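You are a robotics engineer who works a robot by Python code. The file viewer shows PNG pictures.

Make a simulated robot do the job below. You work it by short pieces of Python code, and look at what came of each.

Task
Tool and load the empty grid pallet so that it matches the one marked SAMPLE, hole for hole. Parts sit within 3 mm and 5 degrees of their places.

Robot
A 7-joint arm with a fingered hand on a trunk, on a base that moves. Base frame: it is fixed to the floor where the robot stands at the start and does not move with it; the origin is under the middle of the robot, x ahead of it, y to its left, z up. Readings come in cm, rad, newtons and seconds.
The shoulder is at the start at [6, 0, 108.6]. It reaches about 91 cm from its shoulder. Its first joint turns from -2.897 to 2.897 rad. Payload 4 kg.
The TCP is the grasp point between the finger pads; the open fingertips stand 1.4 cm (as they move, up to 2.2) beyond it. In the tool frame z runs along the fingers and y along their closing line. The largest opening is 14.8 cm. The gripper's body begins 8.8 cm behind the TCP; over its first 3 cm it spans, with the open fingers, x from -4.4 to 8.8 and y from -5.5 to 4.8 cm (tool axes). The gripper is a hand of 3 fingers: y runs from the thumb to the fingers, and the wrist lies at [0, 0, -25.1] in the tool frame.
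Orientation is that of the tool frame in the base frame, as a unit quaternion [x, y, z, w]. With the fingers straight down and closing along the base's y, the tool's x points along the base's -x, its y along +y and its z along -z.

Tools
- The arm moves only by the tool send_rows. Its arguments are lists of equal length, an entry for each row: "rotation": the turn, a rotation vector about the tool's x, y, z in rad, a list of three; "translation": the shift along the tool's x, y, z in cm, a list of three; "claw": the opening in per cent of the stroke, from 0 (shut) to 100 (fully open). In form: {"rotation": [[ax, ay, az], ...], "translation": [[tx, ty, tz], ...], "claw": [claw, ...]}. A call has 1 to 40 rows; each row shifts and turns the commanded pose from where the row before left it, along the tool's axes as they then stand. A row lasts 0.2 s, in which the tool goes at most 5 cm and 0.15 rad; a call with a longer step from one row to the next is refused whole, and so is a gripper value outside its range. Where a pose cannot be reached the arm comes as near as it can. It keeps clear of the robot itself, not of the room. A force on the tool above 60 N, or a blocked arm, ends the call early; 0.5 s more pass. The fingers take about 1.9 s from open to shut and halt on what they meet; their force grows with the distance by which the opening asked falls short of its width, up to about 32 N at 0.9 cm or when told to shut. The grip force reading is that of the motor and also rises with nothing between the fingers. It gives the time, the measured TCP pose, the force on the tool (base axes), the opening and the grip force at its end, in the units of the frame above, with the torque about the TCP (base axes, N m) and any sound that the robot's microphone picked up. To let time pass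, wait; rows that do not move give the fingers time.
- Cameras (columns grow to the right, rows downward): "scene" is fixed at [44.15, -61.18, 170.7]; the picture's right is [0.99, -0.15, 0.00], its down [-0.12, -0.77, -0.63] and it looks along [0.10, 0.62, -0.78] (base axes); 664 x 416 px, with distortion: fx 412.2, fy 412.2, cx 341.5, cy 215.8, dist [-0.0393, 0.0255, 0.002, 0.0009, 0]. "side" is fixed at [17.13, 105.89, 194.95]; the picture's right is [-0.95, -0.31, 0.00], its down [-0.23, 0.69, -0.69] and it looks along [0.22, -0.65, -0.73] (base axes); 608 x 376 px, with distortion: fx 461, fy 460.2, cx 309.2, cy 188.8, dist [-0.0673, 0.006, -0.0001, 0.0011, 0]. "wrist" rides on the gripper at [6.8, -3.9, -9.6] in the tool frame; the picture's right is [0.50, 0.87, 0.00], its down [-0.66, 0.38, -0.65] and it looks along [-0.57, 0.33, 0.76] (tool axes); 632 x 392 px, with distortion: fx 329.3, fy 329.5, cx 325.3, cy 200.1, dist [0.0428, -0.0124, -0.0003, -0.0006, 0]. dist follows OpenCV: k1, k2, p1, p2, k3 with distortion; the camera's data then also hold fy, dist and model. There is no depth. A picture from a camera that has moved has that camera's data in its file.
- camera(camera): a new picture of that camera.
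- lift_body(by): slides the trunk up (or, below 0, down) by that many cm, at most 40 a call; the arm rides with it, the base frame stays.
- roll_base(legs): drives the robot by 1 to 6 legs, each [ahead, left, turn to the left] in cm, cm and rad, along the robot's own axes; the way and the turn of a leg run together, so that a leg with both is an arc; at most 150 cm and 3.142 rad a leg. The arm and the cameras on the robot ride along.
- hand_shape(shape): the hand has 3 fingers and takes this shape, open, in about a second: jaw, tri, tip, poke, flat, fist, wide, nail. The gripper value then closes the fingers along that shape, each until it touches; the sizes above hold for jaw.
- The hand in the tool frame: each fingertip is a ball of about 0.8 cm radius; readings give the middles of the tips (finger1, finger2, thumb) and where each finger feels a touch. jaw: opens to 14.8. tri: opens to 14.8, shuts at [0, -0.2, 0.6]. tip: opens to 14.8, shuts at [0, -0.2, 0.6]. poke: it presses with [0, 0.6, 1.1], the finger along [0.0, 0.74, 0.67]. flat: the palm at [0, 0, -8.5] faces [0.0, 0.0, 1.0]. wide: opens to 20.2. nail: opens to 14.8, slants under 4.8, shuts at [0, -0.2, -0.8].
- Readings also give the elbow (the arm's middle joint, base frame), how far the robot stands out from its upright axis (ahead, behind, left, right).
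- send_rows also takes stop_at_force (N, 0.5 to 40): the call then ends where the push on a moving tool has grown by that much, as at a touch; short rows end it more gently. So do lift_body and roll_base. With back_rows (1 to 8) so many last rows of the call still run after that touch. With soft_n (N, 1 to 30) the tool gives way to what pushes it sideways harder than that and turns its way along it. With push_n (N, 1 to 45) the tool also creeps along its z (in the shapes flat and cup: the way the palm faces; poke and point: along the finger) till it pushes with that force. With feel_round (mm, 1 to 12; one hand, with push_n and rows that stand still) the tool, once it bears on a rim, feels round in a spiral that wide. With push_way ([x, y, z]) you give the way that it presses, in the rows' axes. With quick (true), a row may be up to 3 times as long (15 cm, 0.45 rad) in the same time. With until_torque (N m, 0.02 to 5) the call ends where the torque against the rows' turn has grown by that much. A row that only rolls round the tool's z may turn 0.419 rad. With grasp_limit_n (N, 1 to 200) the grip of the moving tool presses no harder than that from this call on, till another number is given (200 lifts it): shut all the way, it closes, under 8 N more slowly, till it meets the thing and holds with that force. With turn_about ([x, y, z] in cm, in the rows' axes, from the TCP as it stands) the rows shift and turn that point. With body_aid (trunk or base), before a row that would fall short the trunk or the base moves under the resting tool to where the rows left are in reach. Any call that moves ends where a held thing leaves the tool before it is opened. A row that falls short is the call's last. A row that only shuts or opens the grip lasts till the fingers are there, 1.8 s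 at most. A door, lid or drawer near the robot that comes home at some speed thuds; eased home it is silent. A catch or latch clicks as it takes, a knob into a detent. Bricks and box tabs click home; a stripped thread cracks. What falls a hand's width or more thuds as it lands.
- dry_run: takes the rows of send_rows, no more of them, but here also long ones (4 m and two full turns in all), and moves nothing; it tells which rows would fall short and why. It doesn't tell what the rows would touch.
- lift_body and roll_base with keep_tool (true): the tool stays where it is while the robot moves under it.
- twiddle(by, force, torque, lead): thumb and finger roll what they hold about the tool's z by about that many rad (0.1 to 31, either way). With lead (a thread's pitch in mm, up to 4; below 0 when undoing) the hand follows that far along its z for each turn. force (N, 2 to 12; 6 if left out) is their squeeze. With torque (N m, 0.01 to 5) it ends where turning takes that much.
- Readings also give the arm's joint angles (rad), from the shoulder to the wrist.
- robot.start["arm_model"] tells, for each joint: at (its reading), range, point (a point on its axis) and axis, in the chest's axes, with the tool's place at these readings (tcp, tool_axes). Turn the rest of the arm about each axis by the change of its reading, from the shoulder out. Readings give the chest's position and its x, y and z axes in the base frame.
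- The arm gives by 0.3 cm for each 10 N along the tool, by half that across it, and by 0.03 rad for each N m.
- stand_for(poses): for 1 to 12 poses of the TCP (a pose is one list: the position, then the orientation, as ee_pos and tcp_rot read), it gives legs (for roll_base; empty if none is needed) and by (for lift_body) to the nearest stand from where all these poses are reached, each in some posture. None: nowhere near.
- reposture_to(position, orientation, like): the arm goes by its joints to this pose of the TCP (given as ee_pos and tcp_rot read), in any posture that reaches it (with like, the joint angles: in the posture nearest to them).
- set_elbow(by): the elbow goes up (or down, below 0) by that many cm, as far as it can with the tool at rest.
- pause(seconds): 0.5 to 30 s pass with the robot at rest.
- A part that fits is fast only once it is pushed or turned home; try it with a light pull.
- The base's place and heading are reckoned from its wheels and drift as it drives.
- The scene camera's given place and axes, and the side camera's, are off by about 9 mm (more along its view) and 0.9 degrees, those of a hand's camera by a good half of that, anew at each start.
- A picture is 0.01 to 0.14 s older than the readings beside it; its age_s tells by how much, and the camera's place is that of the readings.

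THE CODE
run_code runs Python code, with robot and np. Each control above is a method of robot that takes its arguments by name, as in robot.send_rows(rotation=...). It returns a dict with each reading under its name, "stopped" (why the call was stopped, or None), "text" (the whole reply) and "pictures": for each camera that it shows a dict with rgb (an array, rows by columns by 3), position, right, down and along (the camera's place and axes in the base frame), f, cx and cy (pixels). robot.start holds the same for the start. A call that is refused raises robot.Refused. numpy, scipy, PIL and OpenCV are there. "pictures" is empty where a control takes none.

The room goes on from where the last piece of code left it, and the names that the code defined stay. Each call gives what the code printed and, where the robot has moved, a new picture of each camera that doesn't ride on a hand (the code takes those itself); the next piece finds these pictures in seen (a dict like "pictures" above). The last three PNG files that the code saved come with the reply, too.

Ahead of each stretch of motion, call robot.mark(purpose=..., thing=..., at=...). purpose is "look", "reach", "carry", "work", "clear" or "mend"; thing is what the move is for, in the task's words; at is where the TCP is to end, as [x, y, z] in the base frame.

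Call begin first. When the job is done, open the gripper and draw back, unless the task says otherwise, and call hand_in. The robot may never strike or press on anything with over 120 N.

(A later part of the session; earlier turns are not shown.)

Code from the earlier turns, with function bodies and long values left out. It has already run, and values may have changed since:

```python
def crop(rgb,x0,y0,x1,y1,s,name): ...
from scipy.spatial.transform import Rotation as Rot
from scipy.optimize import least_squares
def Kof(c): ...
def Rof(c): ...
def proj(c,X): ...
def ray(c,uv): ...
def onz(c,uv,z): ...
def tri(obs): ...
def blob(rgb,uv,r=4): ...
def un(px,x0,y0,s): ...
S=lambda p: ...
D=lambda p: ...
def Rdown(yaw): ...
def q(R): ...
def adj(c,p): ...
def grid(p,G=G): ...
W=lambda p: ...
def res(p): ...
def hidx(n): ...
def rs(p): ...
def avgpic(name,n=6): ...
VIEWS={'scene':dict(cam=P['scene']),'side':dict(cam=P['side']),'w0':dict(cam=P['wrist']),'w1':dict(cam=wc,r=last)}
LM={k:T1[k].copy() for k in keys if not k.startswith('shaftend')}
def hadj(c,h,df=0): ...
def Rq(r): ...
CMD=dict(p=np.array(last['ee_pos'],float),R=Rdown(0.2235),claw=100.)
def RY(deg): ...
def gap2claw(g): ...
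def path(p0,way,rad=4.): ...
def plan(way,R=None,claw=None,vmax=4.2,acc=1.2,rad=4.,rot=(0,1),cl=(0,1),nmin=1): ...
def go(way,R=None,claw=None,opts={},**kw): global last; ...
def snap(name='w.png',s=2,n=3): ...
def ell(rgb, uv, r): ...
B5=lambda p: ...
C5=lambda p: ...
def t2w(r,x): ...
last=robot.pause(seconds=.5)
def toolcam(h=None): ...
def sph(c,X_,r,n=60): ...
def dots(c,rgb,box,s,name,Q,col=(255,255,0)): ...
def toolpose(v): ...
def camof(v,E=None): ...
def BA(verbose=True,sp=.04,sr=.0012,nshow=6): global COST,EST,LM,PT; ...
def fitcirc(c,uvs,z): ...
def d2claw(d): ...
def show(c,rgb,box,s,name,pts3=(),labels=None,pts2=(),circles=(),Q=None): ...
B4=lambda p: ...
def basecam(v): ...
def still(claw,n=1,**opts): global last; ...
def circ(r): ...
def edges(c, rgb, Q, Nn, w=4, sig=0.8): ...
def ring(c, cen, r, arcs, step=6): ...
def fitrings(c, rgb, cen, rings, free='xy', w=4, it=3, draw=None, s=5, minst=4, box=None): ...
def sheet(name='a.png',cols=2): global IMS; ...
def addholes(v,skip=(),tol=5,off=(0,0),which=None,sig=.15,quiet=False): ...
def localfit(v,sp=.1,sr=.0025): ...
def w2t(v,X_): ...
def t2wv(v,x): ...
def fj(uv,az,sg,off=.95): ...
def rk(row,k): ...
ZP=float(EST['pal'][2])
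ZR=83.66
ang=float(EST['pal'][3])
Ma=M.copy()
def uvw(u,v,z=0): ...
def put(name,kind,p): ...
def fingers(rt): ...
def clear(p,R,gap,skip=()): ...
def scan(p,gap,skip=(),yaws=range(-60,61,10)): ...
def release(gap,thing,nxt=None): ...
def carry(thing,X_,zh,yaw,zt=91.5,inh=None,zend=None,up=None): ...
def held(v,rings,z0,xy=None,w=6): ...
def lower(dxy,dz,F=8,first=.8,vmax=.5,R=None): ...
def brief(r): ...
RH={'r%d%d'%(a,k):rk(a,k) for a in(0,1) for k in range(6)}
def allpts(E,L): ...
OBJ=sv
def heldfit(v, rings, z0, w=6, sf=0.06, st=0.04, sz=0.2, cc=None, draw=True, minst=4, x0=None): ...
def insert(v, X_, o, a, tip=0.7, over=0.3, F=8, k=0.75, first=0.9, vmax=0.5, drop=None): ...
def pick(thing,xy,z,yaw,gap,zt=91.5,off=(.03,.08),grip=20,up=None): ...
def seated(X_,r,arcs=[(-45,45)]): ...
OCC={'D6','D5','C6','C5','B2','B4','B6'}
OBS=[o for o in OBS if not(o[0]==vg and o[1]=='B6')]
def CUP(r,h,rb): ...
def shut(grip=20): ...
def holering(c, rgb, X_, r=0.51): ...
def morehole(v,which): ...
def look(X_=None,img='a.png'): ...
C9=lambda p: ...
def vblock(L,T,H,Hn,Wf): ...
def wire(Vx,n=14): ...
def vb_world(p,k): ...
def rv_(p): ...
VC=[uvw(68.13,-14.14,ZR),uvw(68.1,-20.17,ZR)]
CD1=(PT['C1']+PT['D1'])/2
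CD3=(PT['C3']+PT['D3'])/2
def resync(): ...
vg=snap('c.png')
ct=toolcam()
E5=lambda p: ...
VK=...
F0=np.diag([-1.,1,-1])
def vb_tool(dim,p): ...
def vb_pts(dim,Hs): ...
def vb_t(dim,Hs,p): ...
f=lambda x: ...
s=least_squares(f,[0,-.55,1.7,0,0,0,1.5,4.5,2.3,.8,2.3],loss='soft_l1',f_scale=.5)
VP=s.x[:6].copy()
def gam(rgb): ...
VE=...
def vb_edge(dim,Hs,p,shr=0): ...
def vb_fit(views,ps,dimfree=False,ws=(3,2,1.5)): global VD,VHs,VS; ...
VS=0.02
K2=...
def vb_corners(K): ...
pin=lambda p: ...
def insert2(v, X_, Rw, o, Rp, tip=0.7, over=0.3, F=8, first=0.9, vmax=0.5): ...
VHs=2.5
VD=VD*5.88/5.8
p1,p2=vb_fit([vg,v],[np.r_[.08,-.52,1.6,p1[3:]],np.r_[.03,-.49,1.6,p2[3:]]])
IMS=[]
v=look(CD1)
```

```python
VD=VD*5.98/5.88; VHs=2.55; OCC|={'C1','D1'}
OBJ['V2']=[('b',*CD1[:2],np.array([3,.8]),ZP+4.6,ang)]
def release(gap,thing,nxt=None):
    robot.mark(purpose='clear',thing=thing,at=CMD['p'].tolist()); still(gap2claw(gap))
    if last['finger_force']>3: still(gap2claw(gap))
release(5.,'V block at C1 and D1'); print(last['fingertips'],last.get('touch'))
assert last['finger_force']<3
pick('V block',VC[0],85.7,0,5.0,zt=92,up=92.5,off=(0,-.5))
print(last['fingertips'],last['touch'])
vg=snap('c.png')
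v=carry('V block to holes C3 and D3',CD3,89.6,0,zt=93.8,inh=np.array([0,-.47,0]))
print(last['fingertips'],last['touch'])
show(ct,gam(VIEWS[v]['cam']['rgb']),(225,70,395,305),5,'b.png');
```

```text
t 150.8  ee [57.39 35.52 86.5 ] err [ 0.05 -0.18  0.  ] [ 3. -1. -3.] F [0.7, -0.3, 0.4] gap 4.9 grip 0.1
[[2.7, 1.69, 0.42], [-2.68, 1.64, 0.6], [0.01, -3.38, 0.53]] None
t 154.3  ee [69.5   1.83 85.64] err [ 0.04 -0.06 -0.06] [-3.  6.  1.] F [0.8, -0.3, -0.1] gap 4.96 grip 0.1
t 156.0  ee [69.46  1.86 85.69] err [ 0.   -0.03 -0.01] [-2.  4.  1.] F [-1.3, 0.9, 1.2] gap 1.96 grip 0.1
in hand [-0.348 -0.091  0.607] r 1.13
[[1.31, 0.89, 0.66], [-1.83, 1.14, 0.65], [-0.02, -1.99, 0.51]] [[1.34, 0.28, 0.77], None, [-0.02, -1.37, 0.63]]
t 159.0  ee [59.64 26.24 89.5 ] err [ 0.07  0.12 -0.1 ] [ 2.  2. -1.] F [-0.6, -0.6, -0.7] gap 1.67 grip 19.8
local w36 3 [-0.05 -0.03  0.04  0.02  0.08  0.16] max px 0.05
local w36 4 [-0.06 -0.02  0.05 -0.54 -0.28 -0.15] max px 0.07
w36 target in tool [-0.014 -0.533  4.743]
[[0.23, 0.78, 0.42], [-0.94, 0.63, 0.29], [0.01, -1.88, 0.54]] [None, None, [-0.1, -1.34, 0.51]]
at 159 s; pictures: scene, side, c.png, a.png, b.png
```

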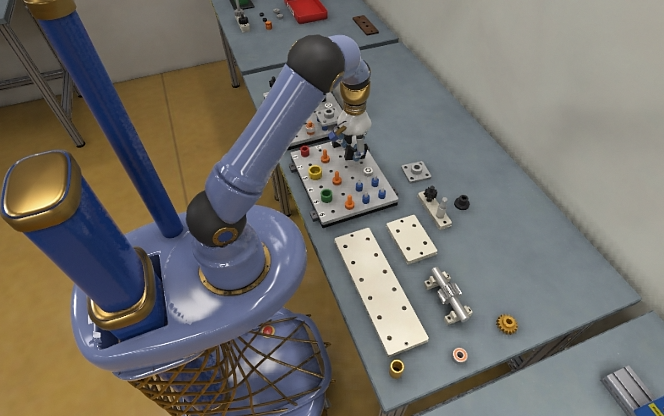

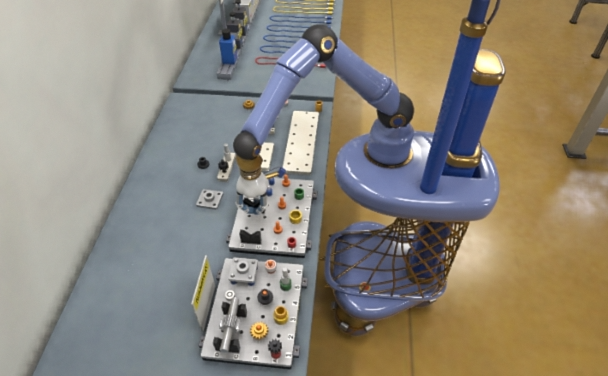

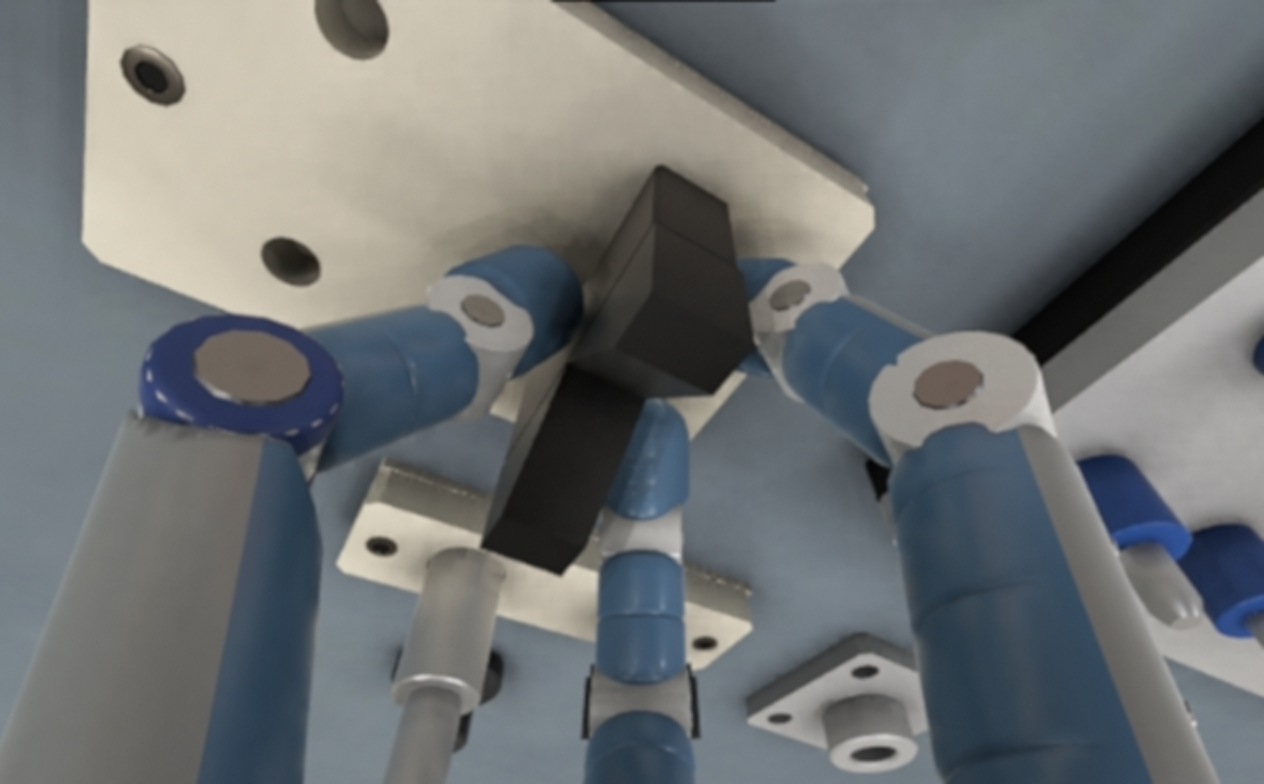

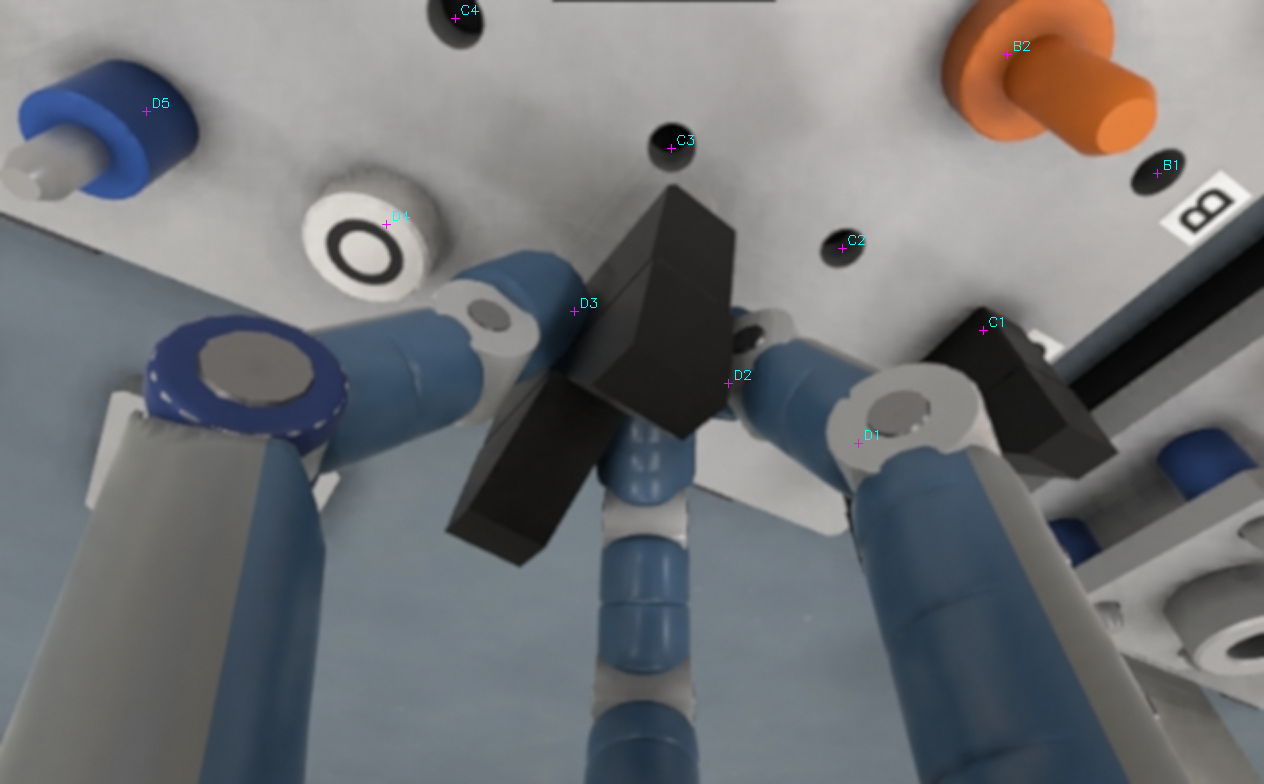

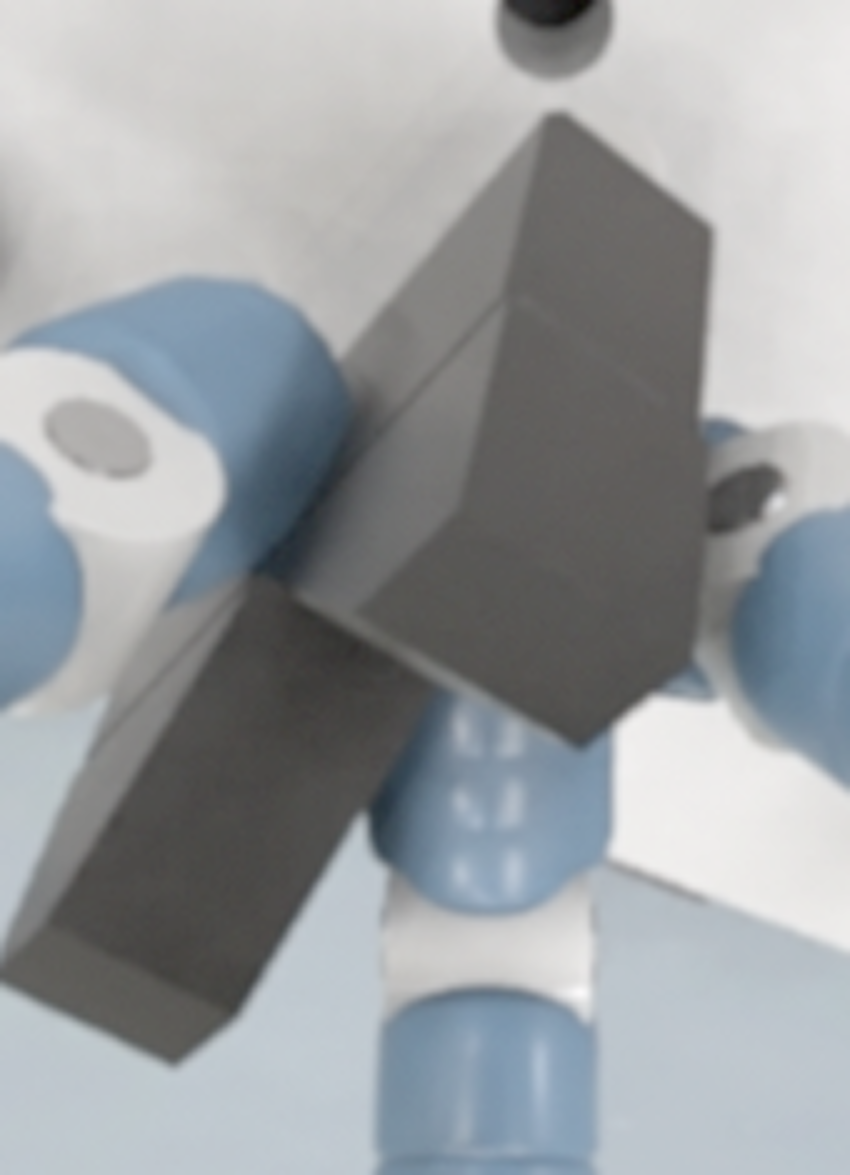

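```python
def shut(grip=20):
    still(0,grasp_limit_n=grip)
    for i in range(2):
        if last['finger_force']<9: still(0)
    cc,rr=circ(last); print('in hand',cc,'r',round(rr,2)); return cc
K3={0:(556,105),7:(715,228),6:(462,515),13:(693,662),5:(353,611),12:(581,750),4:(258,572),3:(48,925),10:(240,1015),2:(-2,972),9:(174,1068),14:(508,290),15:(705,420)}
p2=vb_corners(K3); print(p2[:3],np.degrees(p2[3:]))
VE0=VE; VE=[e for e in VE0 if e[:2] not in[(12,11),(4,11),(6,13)]]+[(15,13,.5,.9)]
IMS=[]; p2=vb_fit([v],[p2],ws=(4,2.5,1.5))[0]; sheet('b.png')
Rp=Rot.from_rotvec(p2[3:]).as_matrix(); Rn=RY(0)@Rp.T; pt=CD3-Rn@p2[:3]
print('tool at seat',pt,'lowest finger point over pallet',(lambda F:(pt+F[:,:3]@Rn.T)[:,2]-F[:,3]-ZP)(fingers(1.6)).min(),clear(pt,Rn,4.6))
for t_ in last['fingertips']: print((Rn@np.array(t_)+pt)[2]-ZP)
```

```text
[-0.257 -0.459  2.133] [-4.48   6.89   6.635]
w36 [-0.211 -0.47   2.084] [-4.6  7.   6.7] med 0.16 104
tool at seat [59.037 26.127 86.797] lowest finger point over pallet 0.408288643628282 (0.56, 'or1')
1.4852674473721663
1.763147616794015
1.6254767270736181
at 159 s; pictures: b.png
```

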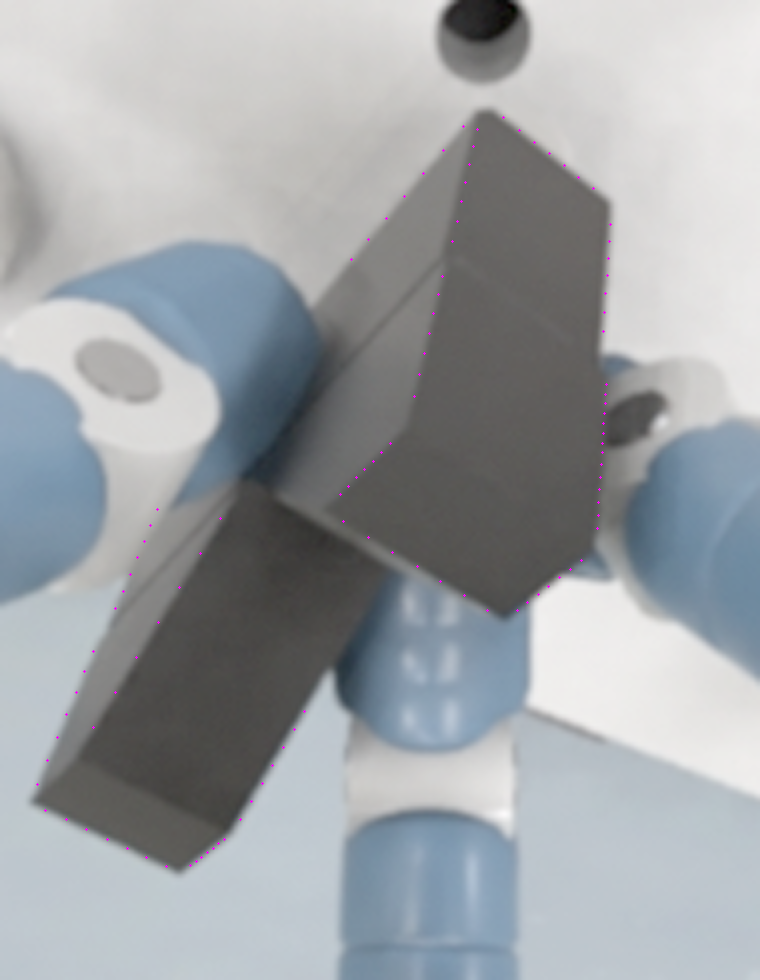

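```python
def align(v,X_,Rw,o,Rp,h):
    R=CMD['R']; tg=w2t(v,X_); Rt=np.array([w2t(v,np.array(X_)+Rw[:,i])-tg for i in range(3)]).T
    Rc=Rot.from_matrix(Rt@Rp.T).as_matrix(); d=tg-Rt[:,2]*h-Rc@o
    go([CMD['p']+R@d],R@Rc,acc=.4,vmax=1,nmin=3)
align(v,CD3,RY(0),p2[:3],Rp,1.9)
v=look(CD3); IMS=[]; p2=vb_fit([v],[p2])[0]
s_=insert2(v,CD3,RY(0),p2[:3],Rot.from_rotvec(p2[3:]).as_matrix(),first=.45)
v=look(CD3); p3=vb_fit([v],[p2])[0]; sheet('b.png')
```

```text
t 159.9  ee [59.15 26.12 88.81] err [0.1  0.05 0.06] [ 1. -0.  0.] F [0.0, 0.6, -0.6] gap 1.67 grip 20.4
local w37 1 [-0.06 -0.02 -0.03 -0.36  0.57  0.3 ] max px 0.01
local w37 4 [-0.08 -0.04 -0.01 -0.42  0.07 -0.31] max px 0.12
w37 target in tool [ 0.061 -0.206  4.033]
w37 [-0.21  -0.47   2.082] [-4.6  7.   6.7] med 0.14 104
side [ 0.03  0.09 -0.01] turn deg [0.  0.1 0. ] expect 1.98
t 161.9 STOP stopped in row 6: the force on the tool changed by as much as was aske ee [59.04 26.2  86.77] err [0.05 0.06 0.3 ] [ 0. -2. -1.] F [0.9, 0.4, 1.5] gap 1.69 grip 20.1
went 2.04 short by -0.06 torque [0.0, -0.03, 0.02]
local w38 1 [ 0.   -0.08  0.   -0.53 -0.02 -0.27] max px 0.0
local w38 4 [-0.03 -0.12  0.03  2.17 -1.15  1.54] max px 0.25
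w38 target in tool [-0.256 -0.458  2.036]
w38 [-0.23  -0.489  2.055] [-4.2  6.9  6.9] med 0.15 109
at 162 s; pictures: scene, side, a.png, b.png
```

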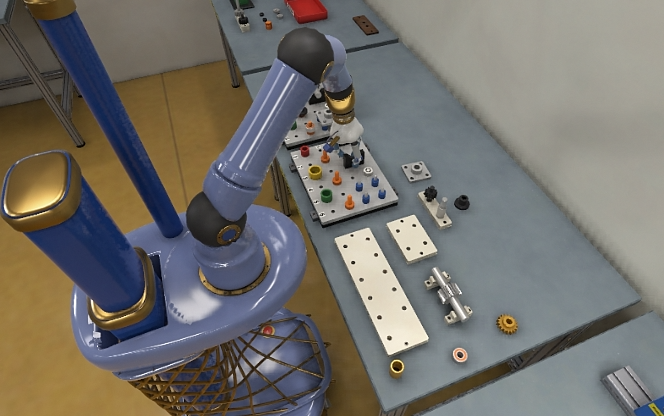

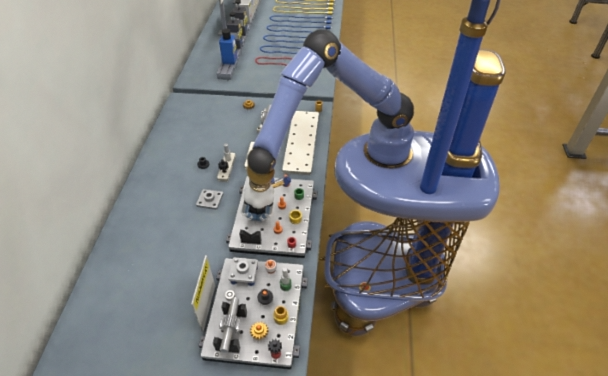

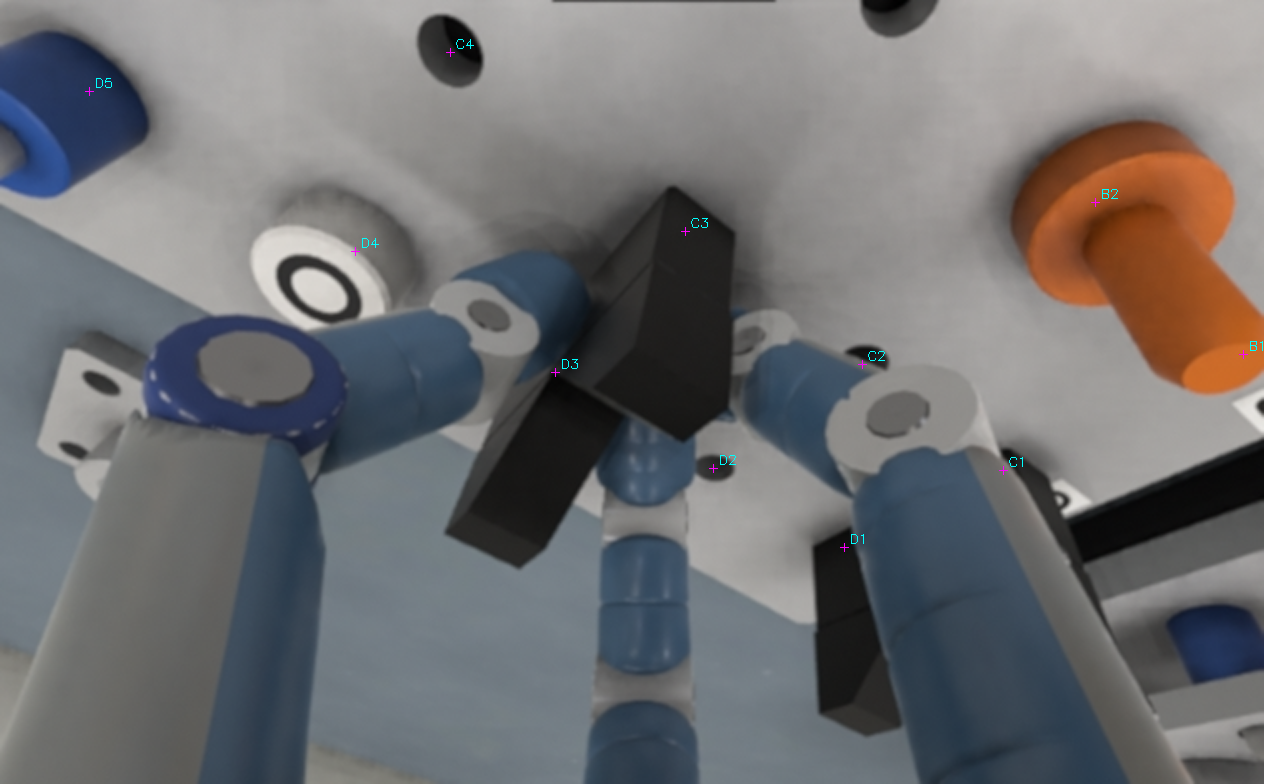

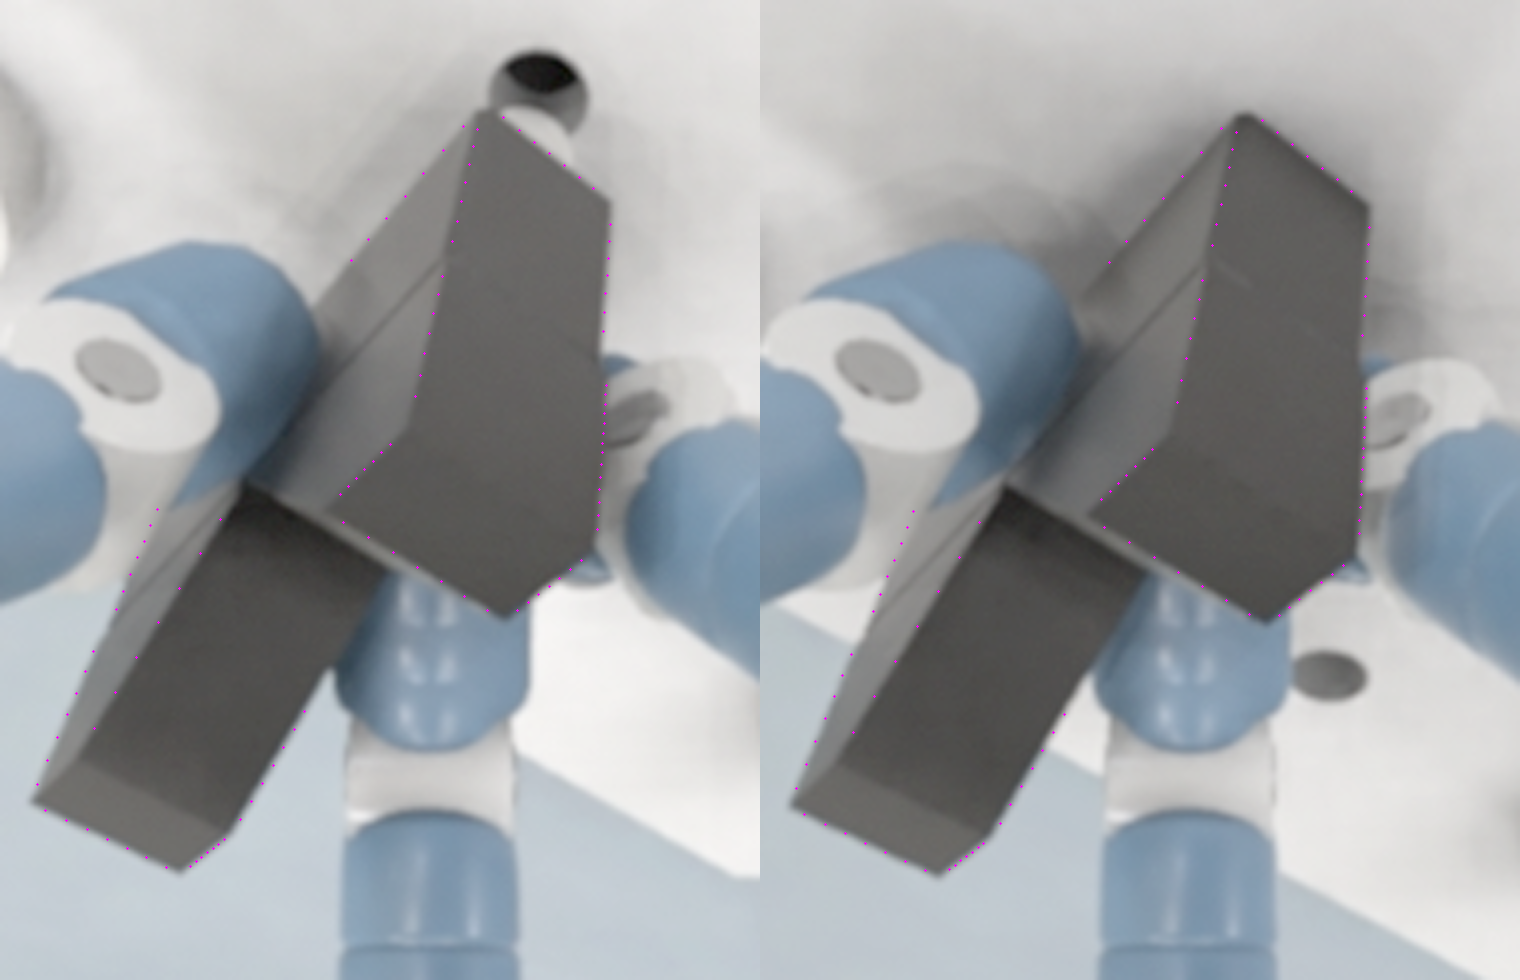

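```python
OCC|={'C3','D3'}; OBJ['V1']=[('b',*CD3[:2],np.array([3,.8]),ZP+4.6,ang)]
# V rack holes as landmarks for the two views taken there
RH.update(v1a=uvw(68.1-2.4,-20.17,ZR),v1b=uvw(68.1+2.4,-20.17,ZR)); PT.update(RH)
c=camof('w35'); 
print(onz(c,W([(290,261),(152,74),(381,546),(704,643)]),ZR)@Ma); c=camof('w32'); print(onz(c,W([(502,248),(571,606),(842,687)]),ZR)@Ma)
IMS=[]
for v_,box,s_ in (('w29',(0,30,150,200),4),('w5',(160,215,280,320),5),('w2',(130,300,235,370),6),('w35',(360,305,470,392),6)):
    IMS.append(show(camof(v_),camof(v_)['rgb'],box,s_,None))
sheet('a.png',2)
IMS=[]
for v_,box,s_ in (('w13',(370,285,470,392),6),('w23',(185,215,310,392),4),('w12',(255,250,470,392),3),('w34',(400,170,632,392),3)):
    IMS.append(show(camof(v_),camof(v_)['rgb'],box,s_,None))
sheet('b.png',2)
```

```text
[[ 70.491 -20.161  83.66 ]
 [ 68.109 -22.661  83.66 ]
 [ 78.626 -16.16   83.66 ]
 [ 78.596  -5.19   83.66 ]]
[[ 68.053 -22.682  83.66 ]
 [ 78.559 -16.184  83.66 ]
 [ 78.494  -5.241  83.66 ]]
at 162 s; pictures: a.png, b.png
```

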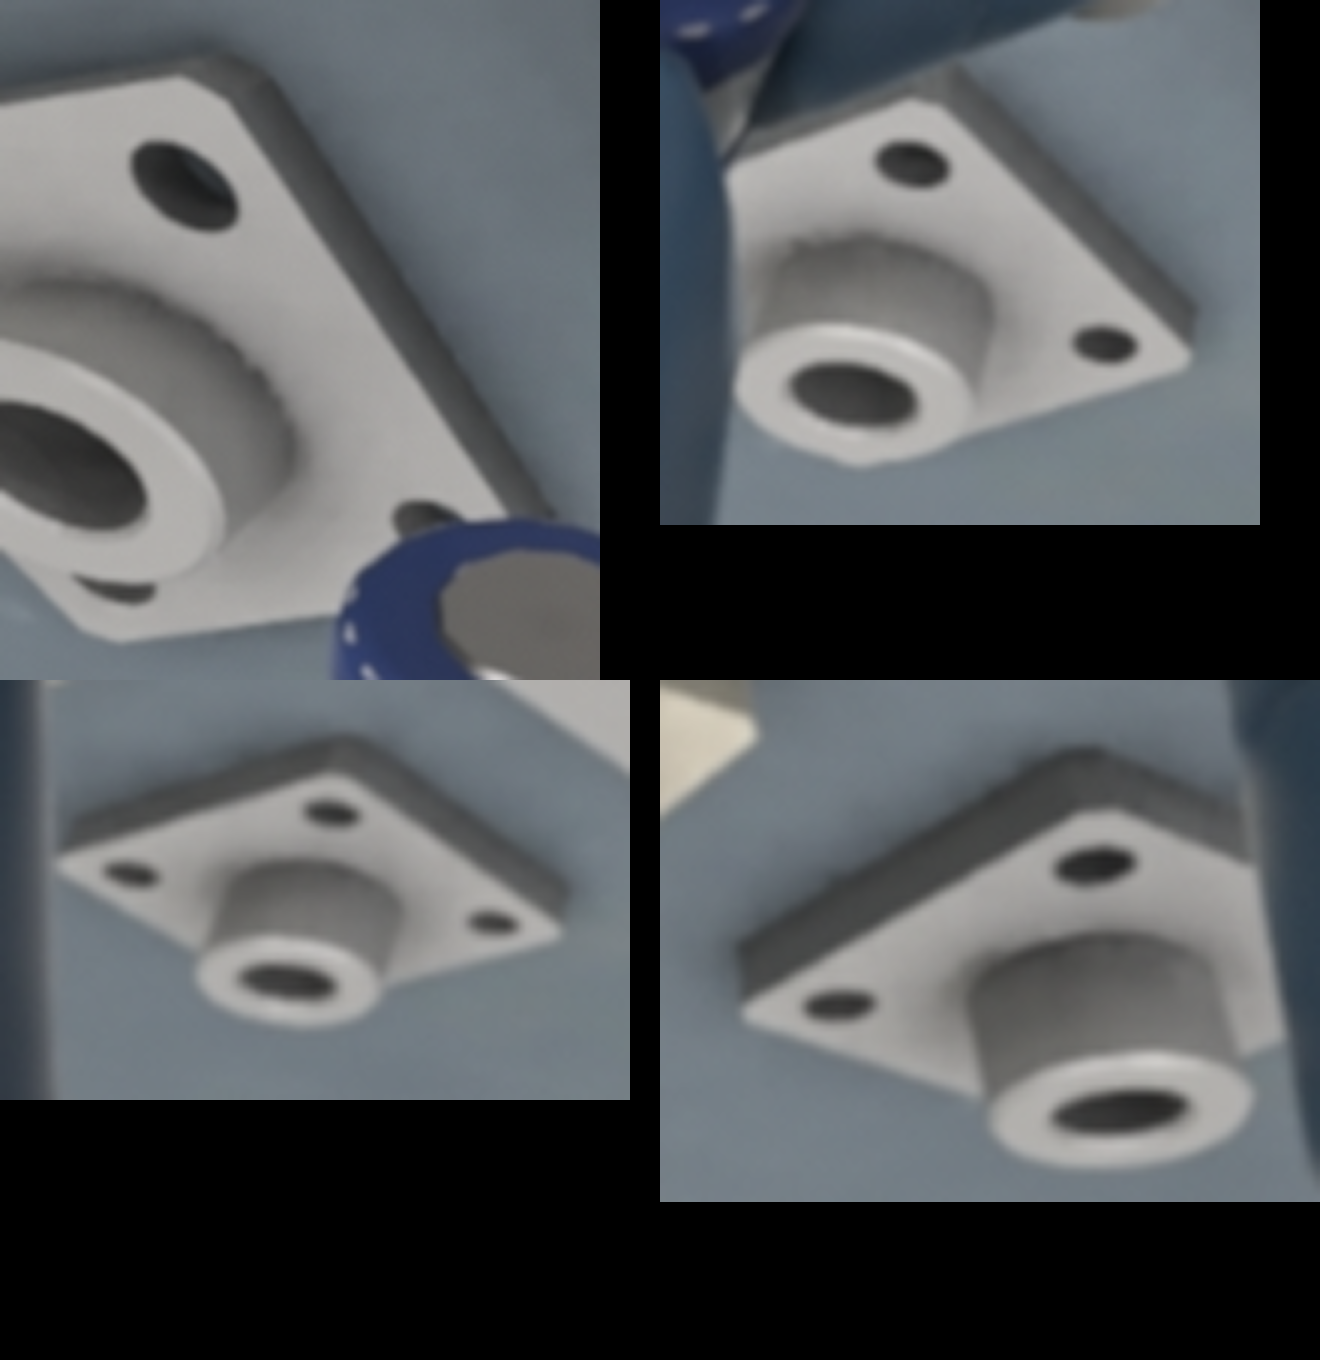

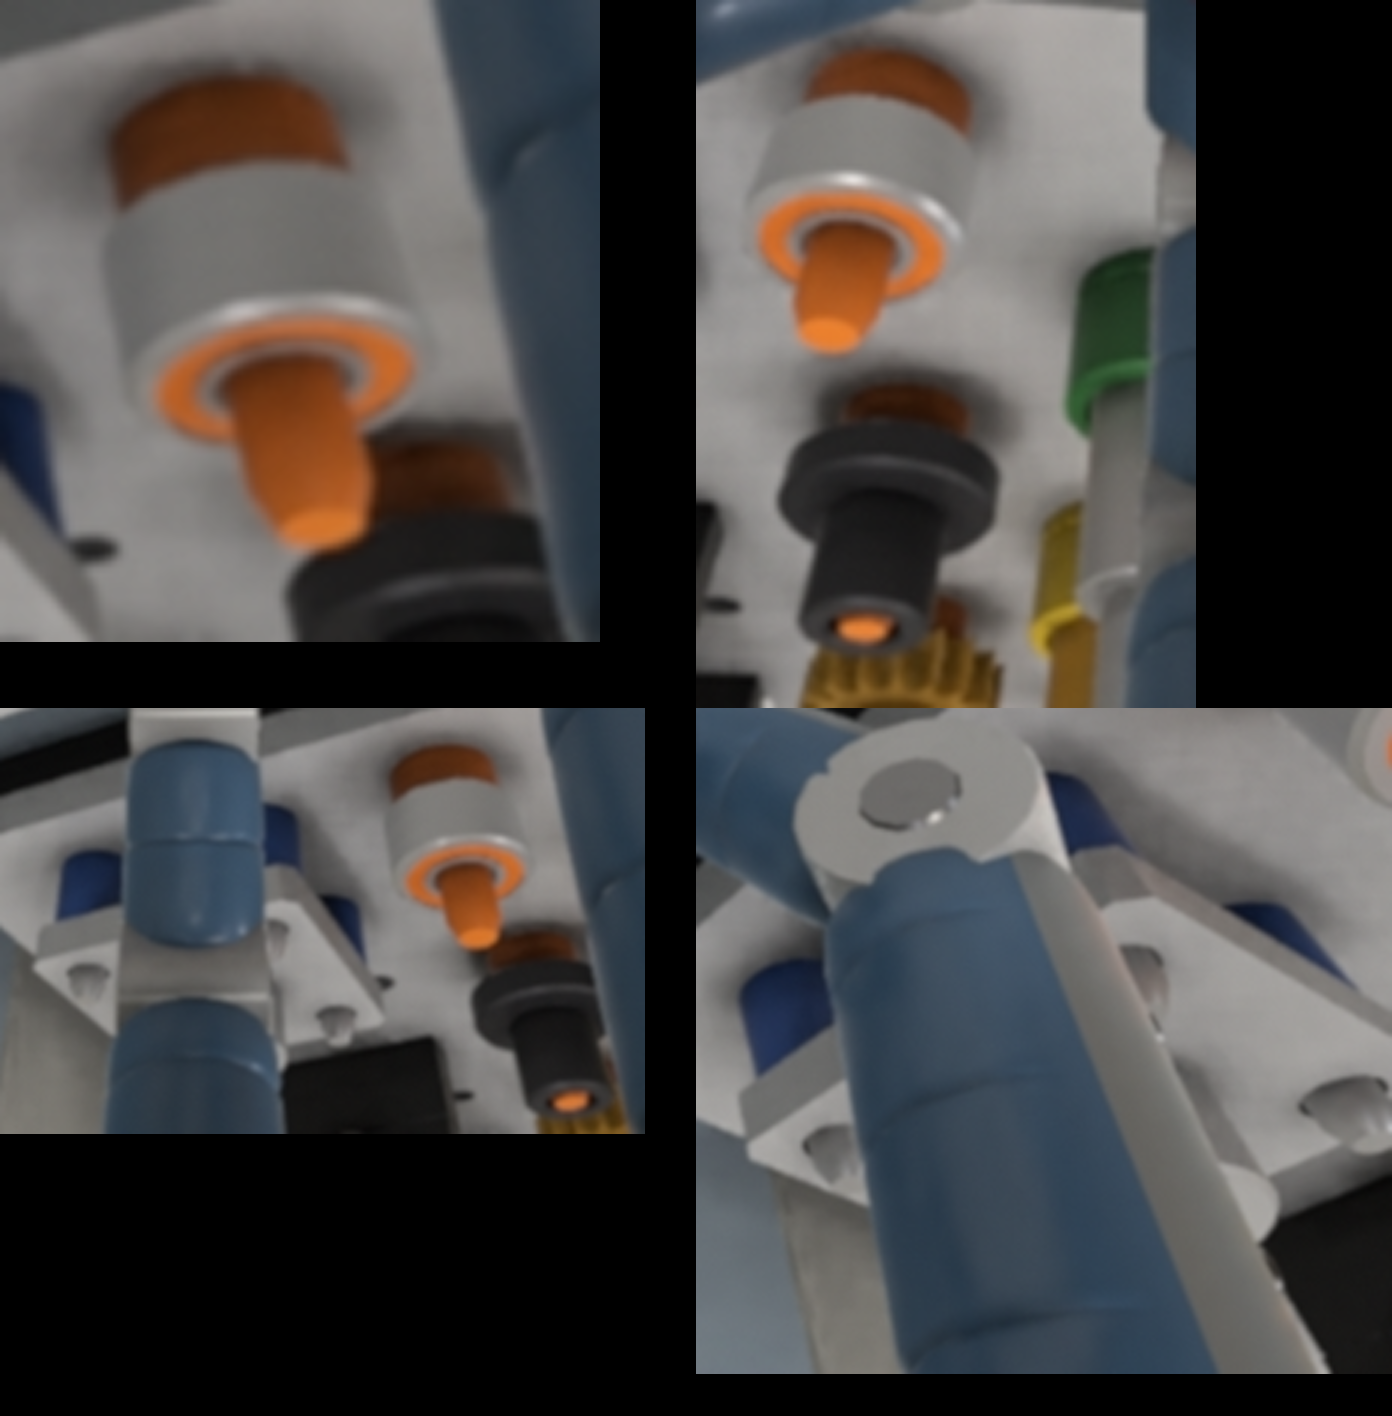

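```python
RH.update(ph1=uvw(78.6,-16.17,ZR),ph2=uvw(78.56,-5.21,ZR),vh=uvw(68.1,-22.68,ZR)); PT.update(RH)
for v_,L in {'w35':{'v1b':(290,261),'vh':(152,74),'ph1':(381,546),'ph2':(704,643)},'w32':{'vh':(502,248),'ph1':(571,606),'ph2':(842,687)}}.items():
    for k,uv in L.items(): OBS.append((v_,k,W(uv),.5))
    localfit(v_)
HO={'SW':(-2.4,-2.4),'NW':(-2.4,2.4),'SE':(2.4,-2.4),'NE':(2.4,2.4)}
PO=[('w29','SW',un((185,186),0,30,4)),('w5','SW',un((252,164),160,215,5)),('w5','NW',un((445,345),160,215,5)),('w5','B',un((193,395),160,215,5)),
('w2','SE',un((132,194),130,300,6)),('w2','SW',un((331,133),130,300,6)),('w2','NW',un((493,243),130,300,6)),('w2','B',un((288,302),130,300,6)),
('w35','SW',un((435,185),360,305,6)),('w35','SE',un((179,325),360,305,6)),('w35','B',un((460,433),360,305,6))]
def plpt(p,k): return np.r_[p[:2],p[4]] if k=='B' else np.r_[p[:2]+Rot.from_euler('z',p[3]).as_matrix()[:2,:2]@HO[k],p[2]]
s=least_squares(lambda p:np.concatenate([proj(camof(v_),plpt(p,k))[0]-uv for v_,k,uv in PO]),[78.2,22,83.2,ang,84.5]); PL=s.x; print(PL,np.degrees(PL[3]-ang),s.fun.round(1))
c=camof('w5'); IMS=[]
print('boss',fitrings(c,c['rgb'],plpt(PL,'B'),[(0,1.5,[(60,130),(150,290)])],'r',w=4,draw=''))
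print('bore',fitrings(c,c['rgb'],plpt(PL,'B'),[(0,.8,[(0,355)])],'r',w=4,draw=''))
c=camof('w29'); print('hole',fitrings(c,c['rgb'],plpt(PL,'SW'),[(0,.52,[(0,355)])],'xyr',w=4,draw=''))
c=camof('w35'); Xc=onz(c,un((740-660,1017-680),360,305,6),PL[2])[0]; print('corner',(Xc-plpt(PL,'B'))@Ma)
for z in np.arange(82.1,82.7,.1): print(round(z,1),(proj(c,np.r_[Xc[:2],z])[0]-[360,305]+.5)*6+[660,680])
sheet('b.png',3)
PC=(PT['C5']+PT['D6'])/2
scan(plpt(PL,'B')+[0,0,.1],4.4,yaws=range(-60,61,10)); scan(PC+[0,0,1.8+.8+1.5],4.2,skip=['bl1','bl2','bl3','bl4'],yaws=range(-60,61,10))
```

```text
local w35 4 [-0.   -0.01  0.01 -0.78  0.44  0.36] max px 0.34
local w32 3 [ 0.04  0.01  0.01  0.16 -0.08  0.19] max px 0.12
[77.968 22.161 82.906  0.139 84.543] -4.966566328143937 [-0.3  0.   0.4 -0.1  0.1 -0.2  0.2  0.1 -0.  -0.1  0.2  0.  -0.   0.1  0.1  0.  -0.1  0.1 -0.   0.  -0.2  0.1]
boss (array([77.968, 22.161, 84.543]), np.float64(0.18156154146844294), array([0., 0.]), 0.43, 32)
bore (array([77.968, 22.161, 84.543]), np.float64(0.058056362629519506), array([0., 0.]), 0.28, 60)
hole (array([75.923, 19.466, 82.906]), np.float64(-0.005604046634139342), array([0., 0.]), 0.07, 60)
corner [ 3.181 -3.578 -1.637]
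82.1 [733.736 959.726]
82.2 [734.558 966.752]
82.3 [735.385 973.817]
82.4 [736.217 980.921]
82.5 [737.053 988.066]
82.6 [737.895 995.251]
82.7 [ 738.741 1002.477]
-60:6.7  -50:5.8  -40:5.0  -30:4.3  -20:3.9  -10:3.8  0:4.0  10:4.5  20:5.1  30:6.0  40:6.9  50:7.5  60:6.7
-60:2.5  -50:2.8  -40:3.3  -30:3.9  -20:4.1  -10:4.1  0:4.1  10:3.4  20:2.7  30:2.2  40:1.8  50:1.7  60:1.9
at 162 s; pictures: b.png
```

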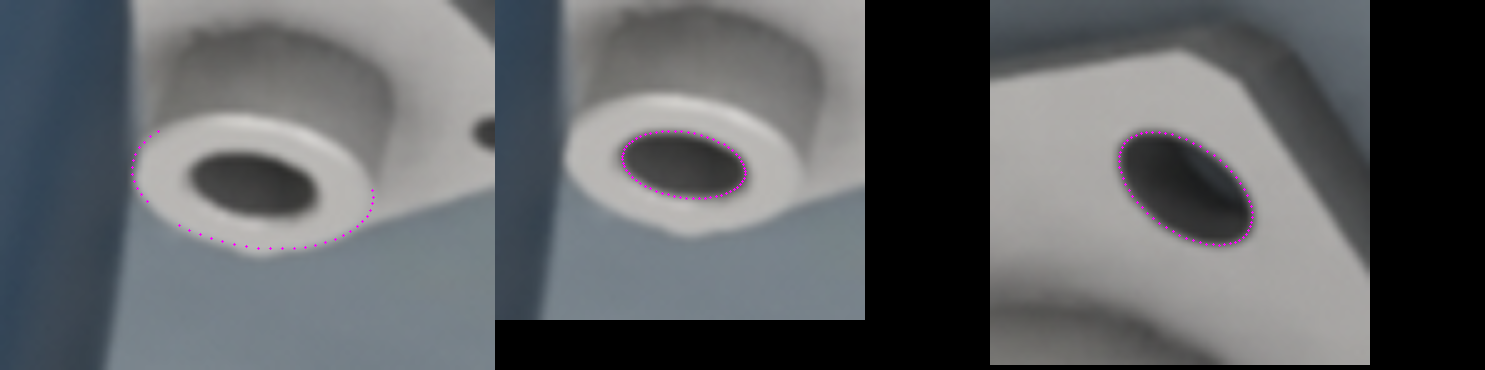

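```python
ZT=81.95
release(4.5,'V block at C3 and D3'); print(last['fingertips'],last.get('touch'))
assert last['finger_force']<3
pick('flange plate',PL[:2],84.68,25,4.7,zt=91.5,up=93,off=(.0,.08))
print(last['fingertips'],last.get('touch'))
vg=snap('c.png')
```

```text
t 163.4  ee [59.05 26.09 86.77] err [ 0.06 -0.05  0.05] [ 2.  0. -1.] F [0.5, -0.2, 0.3] gap 4.55 grip 0.2
[[2.7, 1.58, 0.62], [-2.59, 1.49, 0.56], [0.04, -3.06, 0.54]] None
t 166.1  ee [78.11 21.86 84.65] err [ 0.09 -0.24 -0.03] [ 1.  3. -2.] F [-0.3, 0.6, -0.4] gap 4.67 grip 0.1
t 168.4  ee [78.12 21.86 84.65] err [ 0.1  -0.24 -0.03] [ 2.  1. -2.] F [-0.4, -0.4, 0.0] gap 0.03 grip 19.8
in hand [0.021 0.023 0.617] r -0.18
[[0.54, 0.37, 0.6], [-0.46, 0.42, 0.7], [-0.01, -0.6, 0.55]] None
at 168 s; pictures: scene, side, c.png
```

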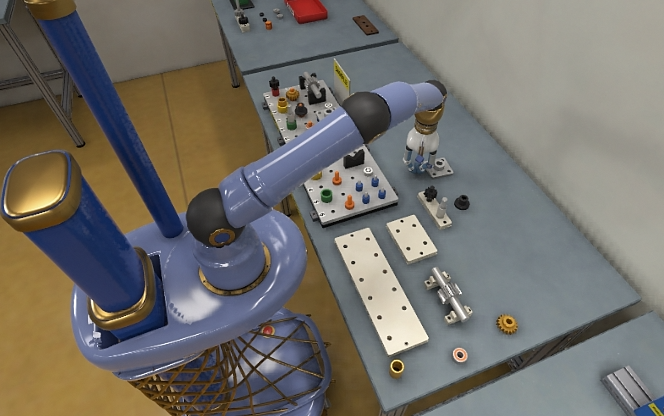

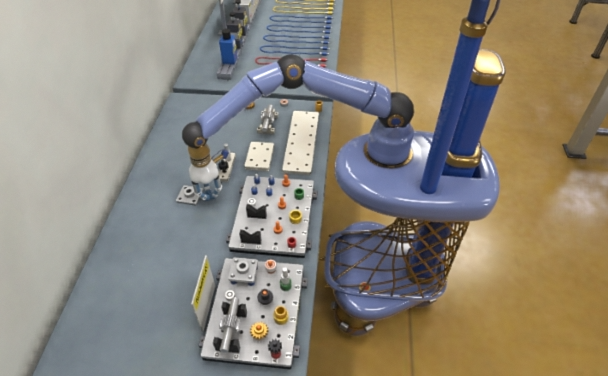

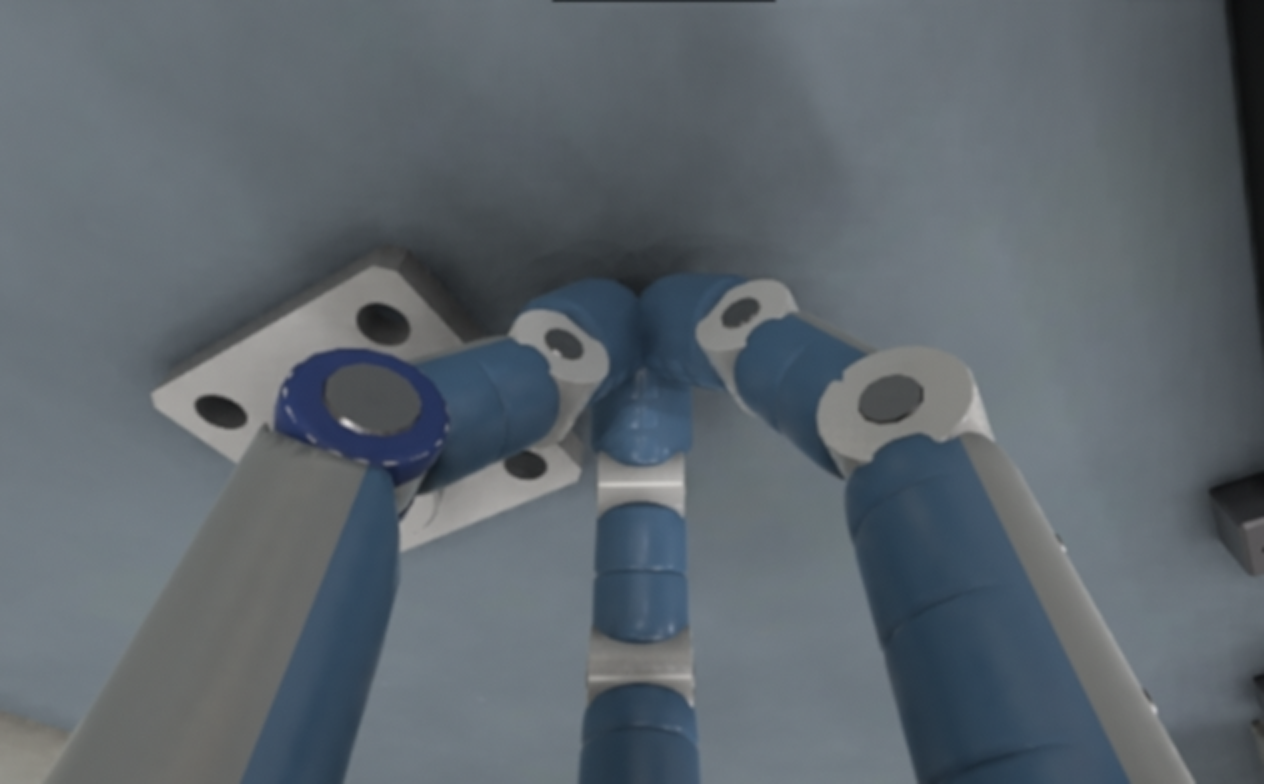

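```python
c=camof(vg); Hs_=[]
for uv in [(383,323),(220,411),(525,465)]:
    x0=onz(c,W(uv),PL[2])[0]; f=fitrings(c,c['rgb'],x0,[(0,.515,[(0,355)])],'xy',w=3); Hs_.append(f[0]); print(f[0],f[3:])
SW,SE,NW=Hs_; cen=(SE+NW)/2; print(np.linalg.norm(SE-SW),np.linalg.norm(NW-SW))
d=(SE-SW)+np.array([(NW-SW)[1],-(NW-SW)[0],0]); yw=np.arctan2(d[1],d[0]); print(cen,cen@Ma,np.degrees(yw-ang))
PL2=np.r_[cen[:2],PL[2],yw,PL[4]]
print('side cam',onz(camof('side'),blob(seen['side']['rgb'],(189,191),3),PL[4]))
shd=np.array(last['chest position'])+6*np.array(last['chest axes'][0]); print(shd,np.linalg.norm((cen-shd)[:2]),last['joint angles'])
for k in('flange_top','gear_top'): print(k,np.linalg.norm((LM[k]-shd)[:2]))
for dz in (0,4,8):
    rows,_,_,_=plan([CMD['p']+[0,0,4],np.r_[cen[:2],88.7],np.r_[cen[:2],84.6+dz]],RY(25),30)
    print(dz,robot.dry_run(**rows)['text'])
```

```text
[82.967 20.018 82.906] (0.08, 60)
[87.752 20.634 82.906] (0.07, 60)
[82.352 24.784 82.906] (0.07, 55)
4.824853558074129 4.805666624011341
[85.052 22.709 82.906] [87.974  3.181 82.906] -5.59173775381721
side cam [[84.92  22.781 84.543]]
[ 26.711  -8.469 108.659] 66.14976871302497 [-0.002, 1.087, 0.618, 1.129, -0.611, 1.098, -1.381]
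flange_top 63.09689878965146
gear_top 62.14123641973169
0 every row is in reach
fingertips at the last pose, as now bent (base frame): [[84.3, 22.6, 84.0], [85.2, 23.2, 83.9], [85.4, 22.1, 84.0]]
4 every row is in reach
fingertips at the last pose, as now bent (base frame): [[84.4, 22.5, 88.0], [85.2, 23.2, 87.9], [85.4, 22.1, 88.0]]
8 would fall short: row 7 (row 7: the arm is stretched; short by 0.6 cm and 0.0 rad; the last pose is in reach with the trunk moved by 5.0 cm; with body_aid the robot looks for a place from which the rows are in reach)
fingertips at the last pose, as now bent (base frame): [[84.3, 22.5, 92.0], [85.2, 23.2, 91.9], [85.4, 22.1, 92.0]]
at 168 s; pictures: scene, side
```

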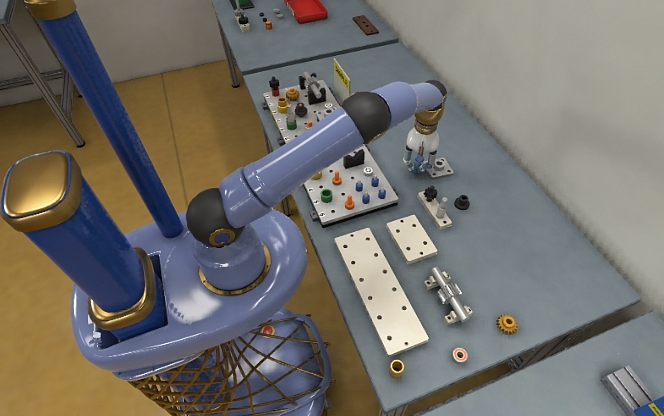

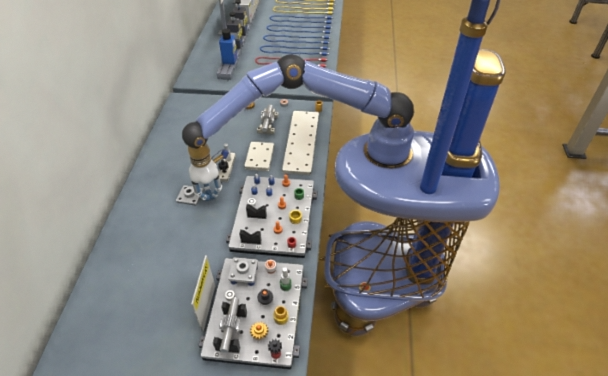

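```python
def lean(R,p,deg):
    d=(np.array(p)-shd)[:2]; d/=np.linalg.norm(d); ax=np.array([d[1],-d[0],0])
    return Rot.from_rotvec(ax*np.radians(deg)).as_matrix()@R
Rl=lean(RY(25),cen,3); print(Rl[:,2])
CMD['p']+=[.05,-.12,0]
pg=np.r_[cen[:2],84.0]-Rl@[0,.03,.58]
robot.mark(purpose='mend',thing='flange plate',at=pg.tolist())
go([CMD['p']+[0,0,3.2],pg+[0,0,3.2]],Rl,gap2claw(4.6),rad=1.5,acc=.7,cl=(.1,.5))
print(last['fingertips'],last['joint angles'])
v=snap(None); c=camof(v)
def plholes(p): return [plpt(p,k) for k in HO]
show(c,c['rgb'],(0,0,632,392),2,'a.png',circles=[(x,.515) for x in plholes(PL2)]+[(plpt(PL2,'B'),1.65),(plpt(PL2,'B'),.86)]);
print(fitrings(c,c['rgb'],plpt(PL2,'B'),[(0,.86,[(0,355)])],'xy',w=6),plpt(PL2,'B'))
```

```text
[ 0.046  0.025 -0.999]
t 170.5  ee [85.01 22.61 87.74] err [-0.03 -0.06 -0.04] [0. 4. 2.] F [1.0, -0.3, 0.1] gap 4.48 grip 0.1
[[2.6, 1.62, 0.54], [-2.66, 1.55, 0.62], [0.01, -3.17, 0.59]] [-0.086, 1.244, 0.614, 0.646, -0.6, 1.311, -1.562]
(array([85.015, 22.767, 84.543]), np.float64(0.0), array([0., 0.]), 0.53, 60) [85.052 22.709 84.543]
at 171 s; pictures: scene, side, a.png
```

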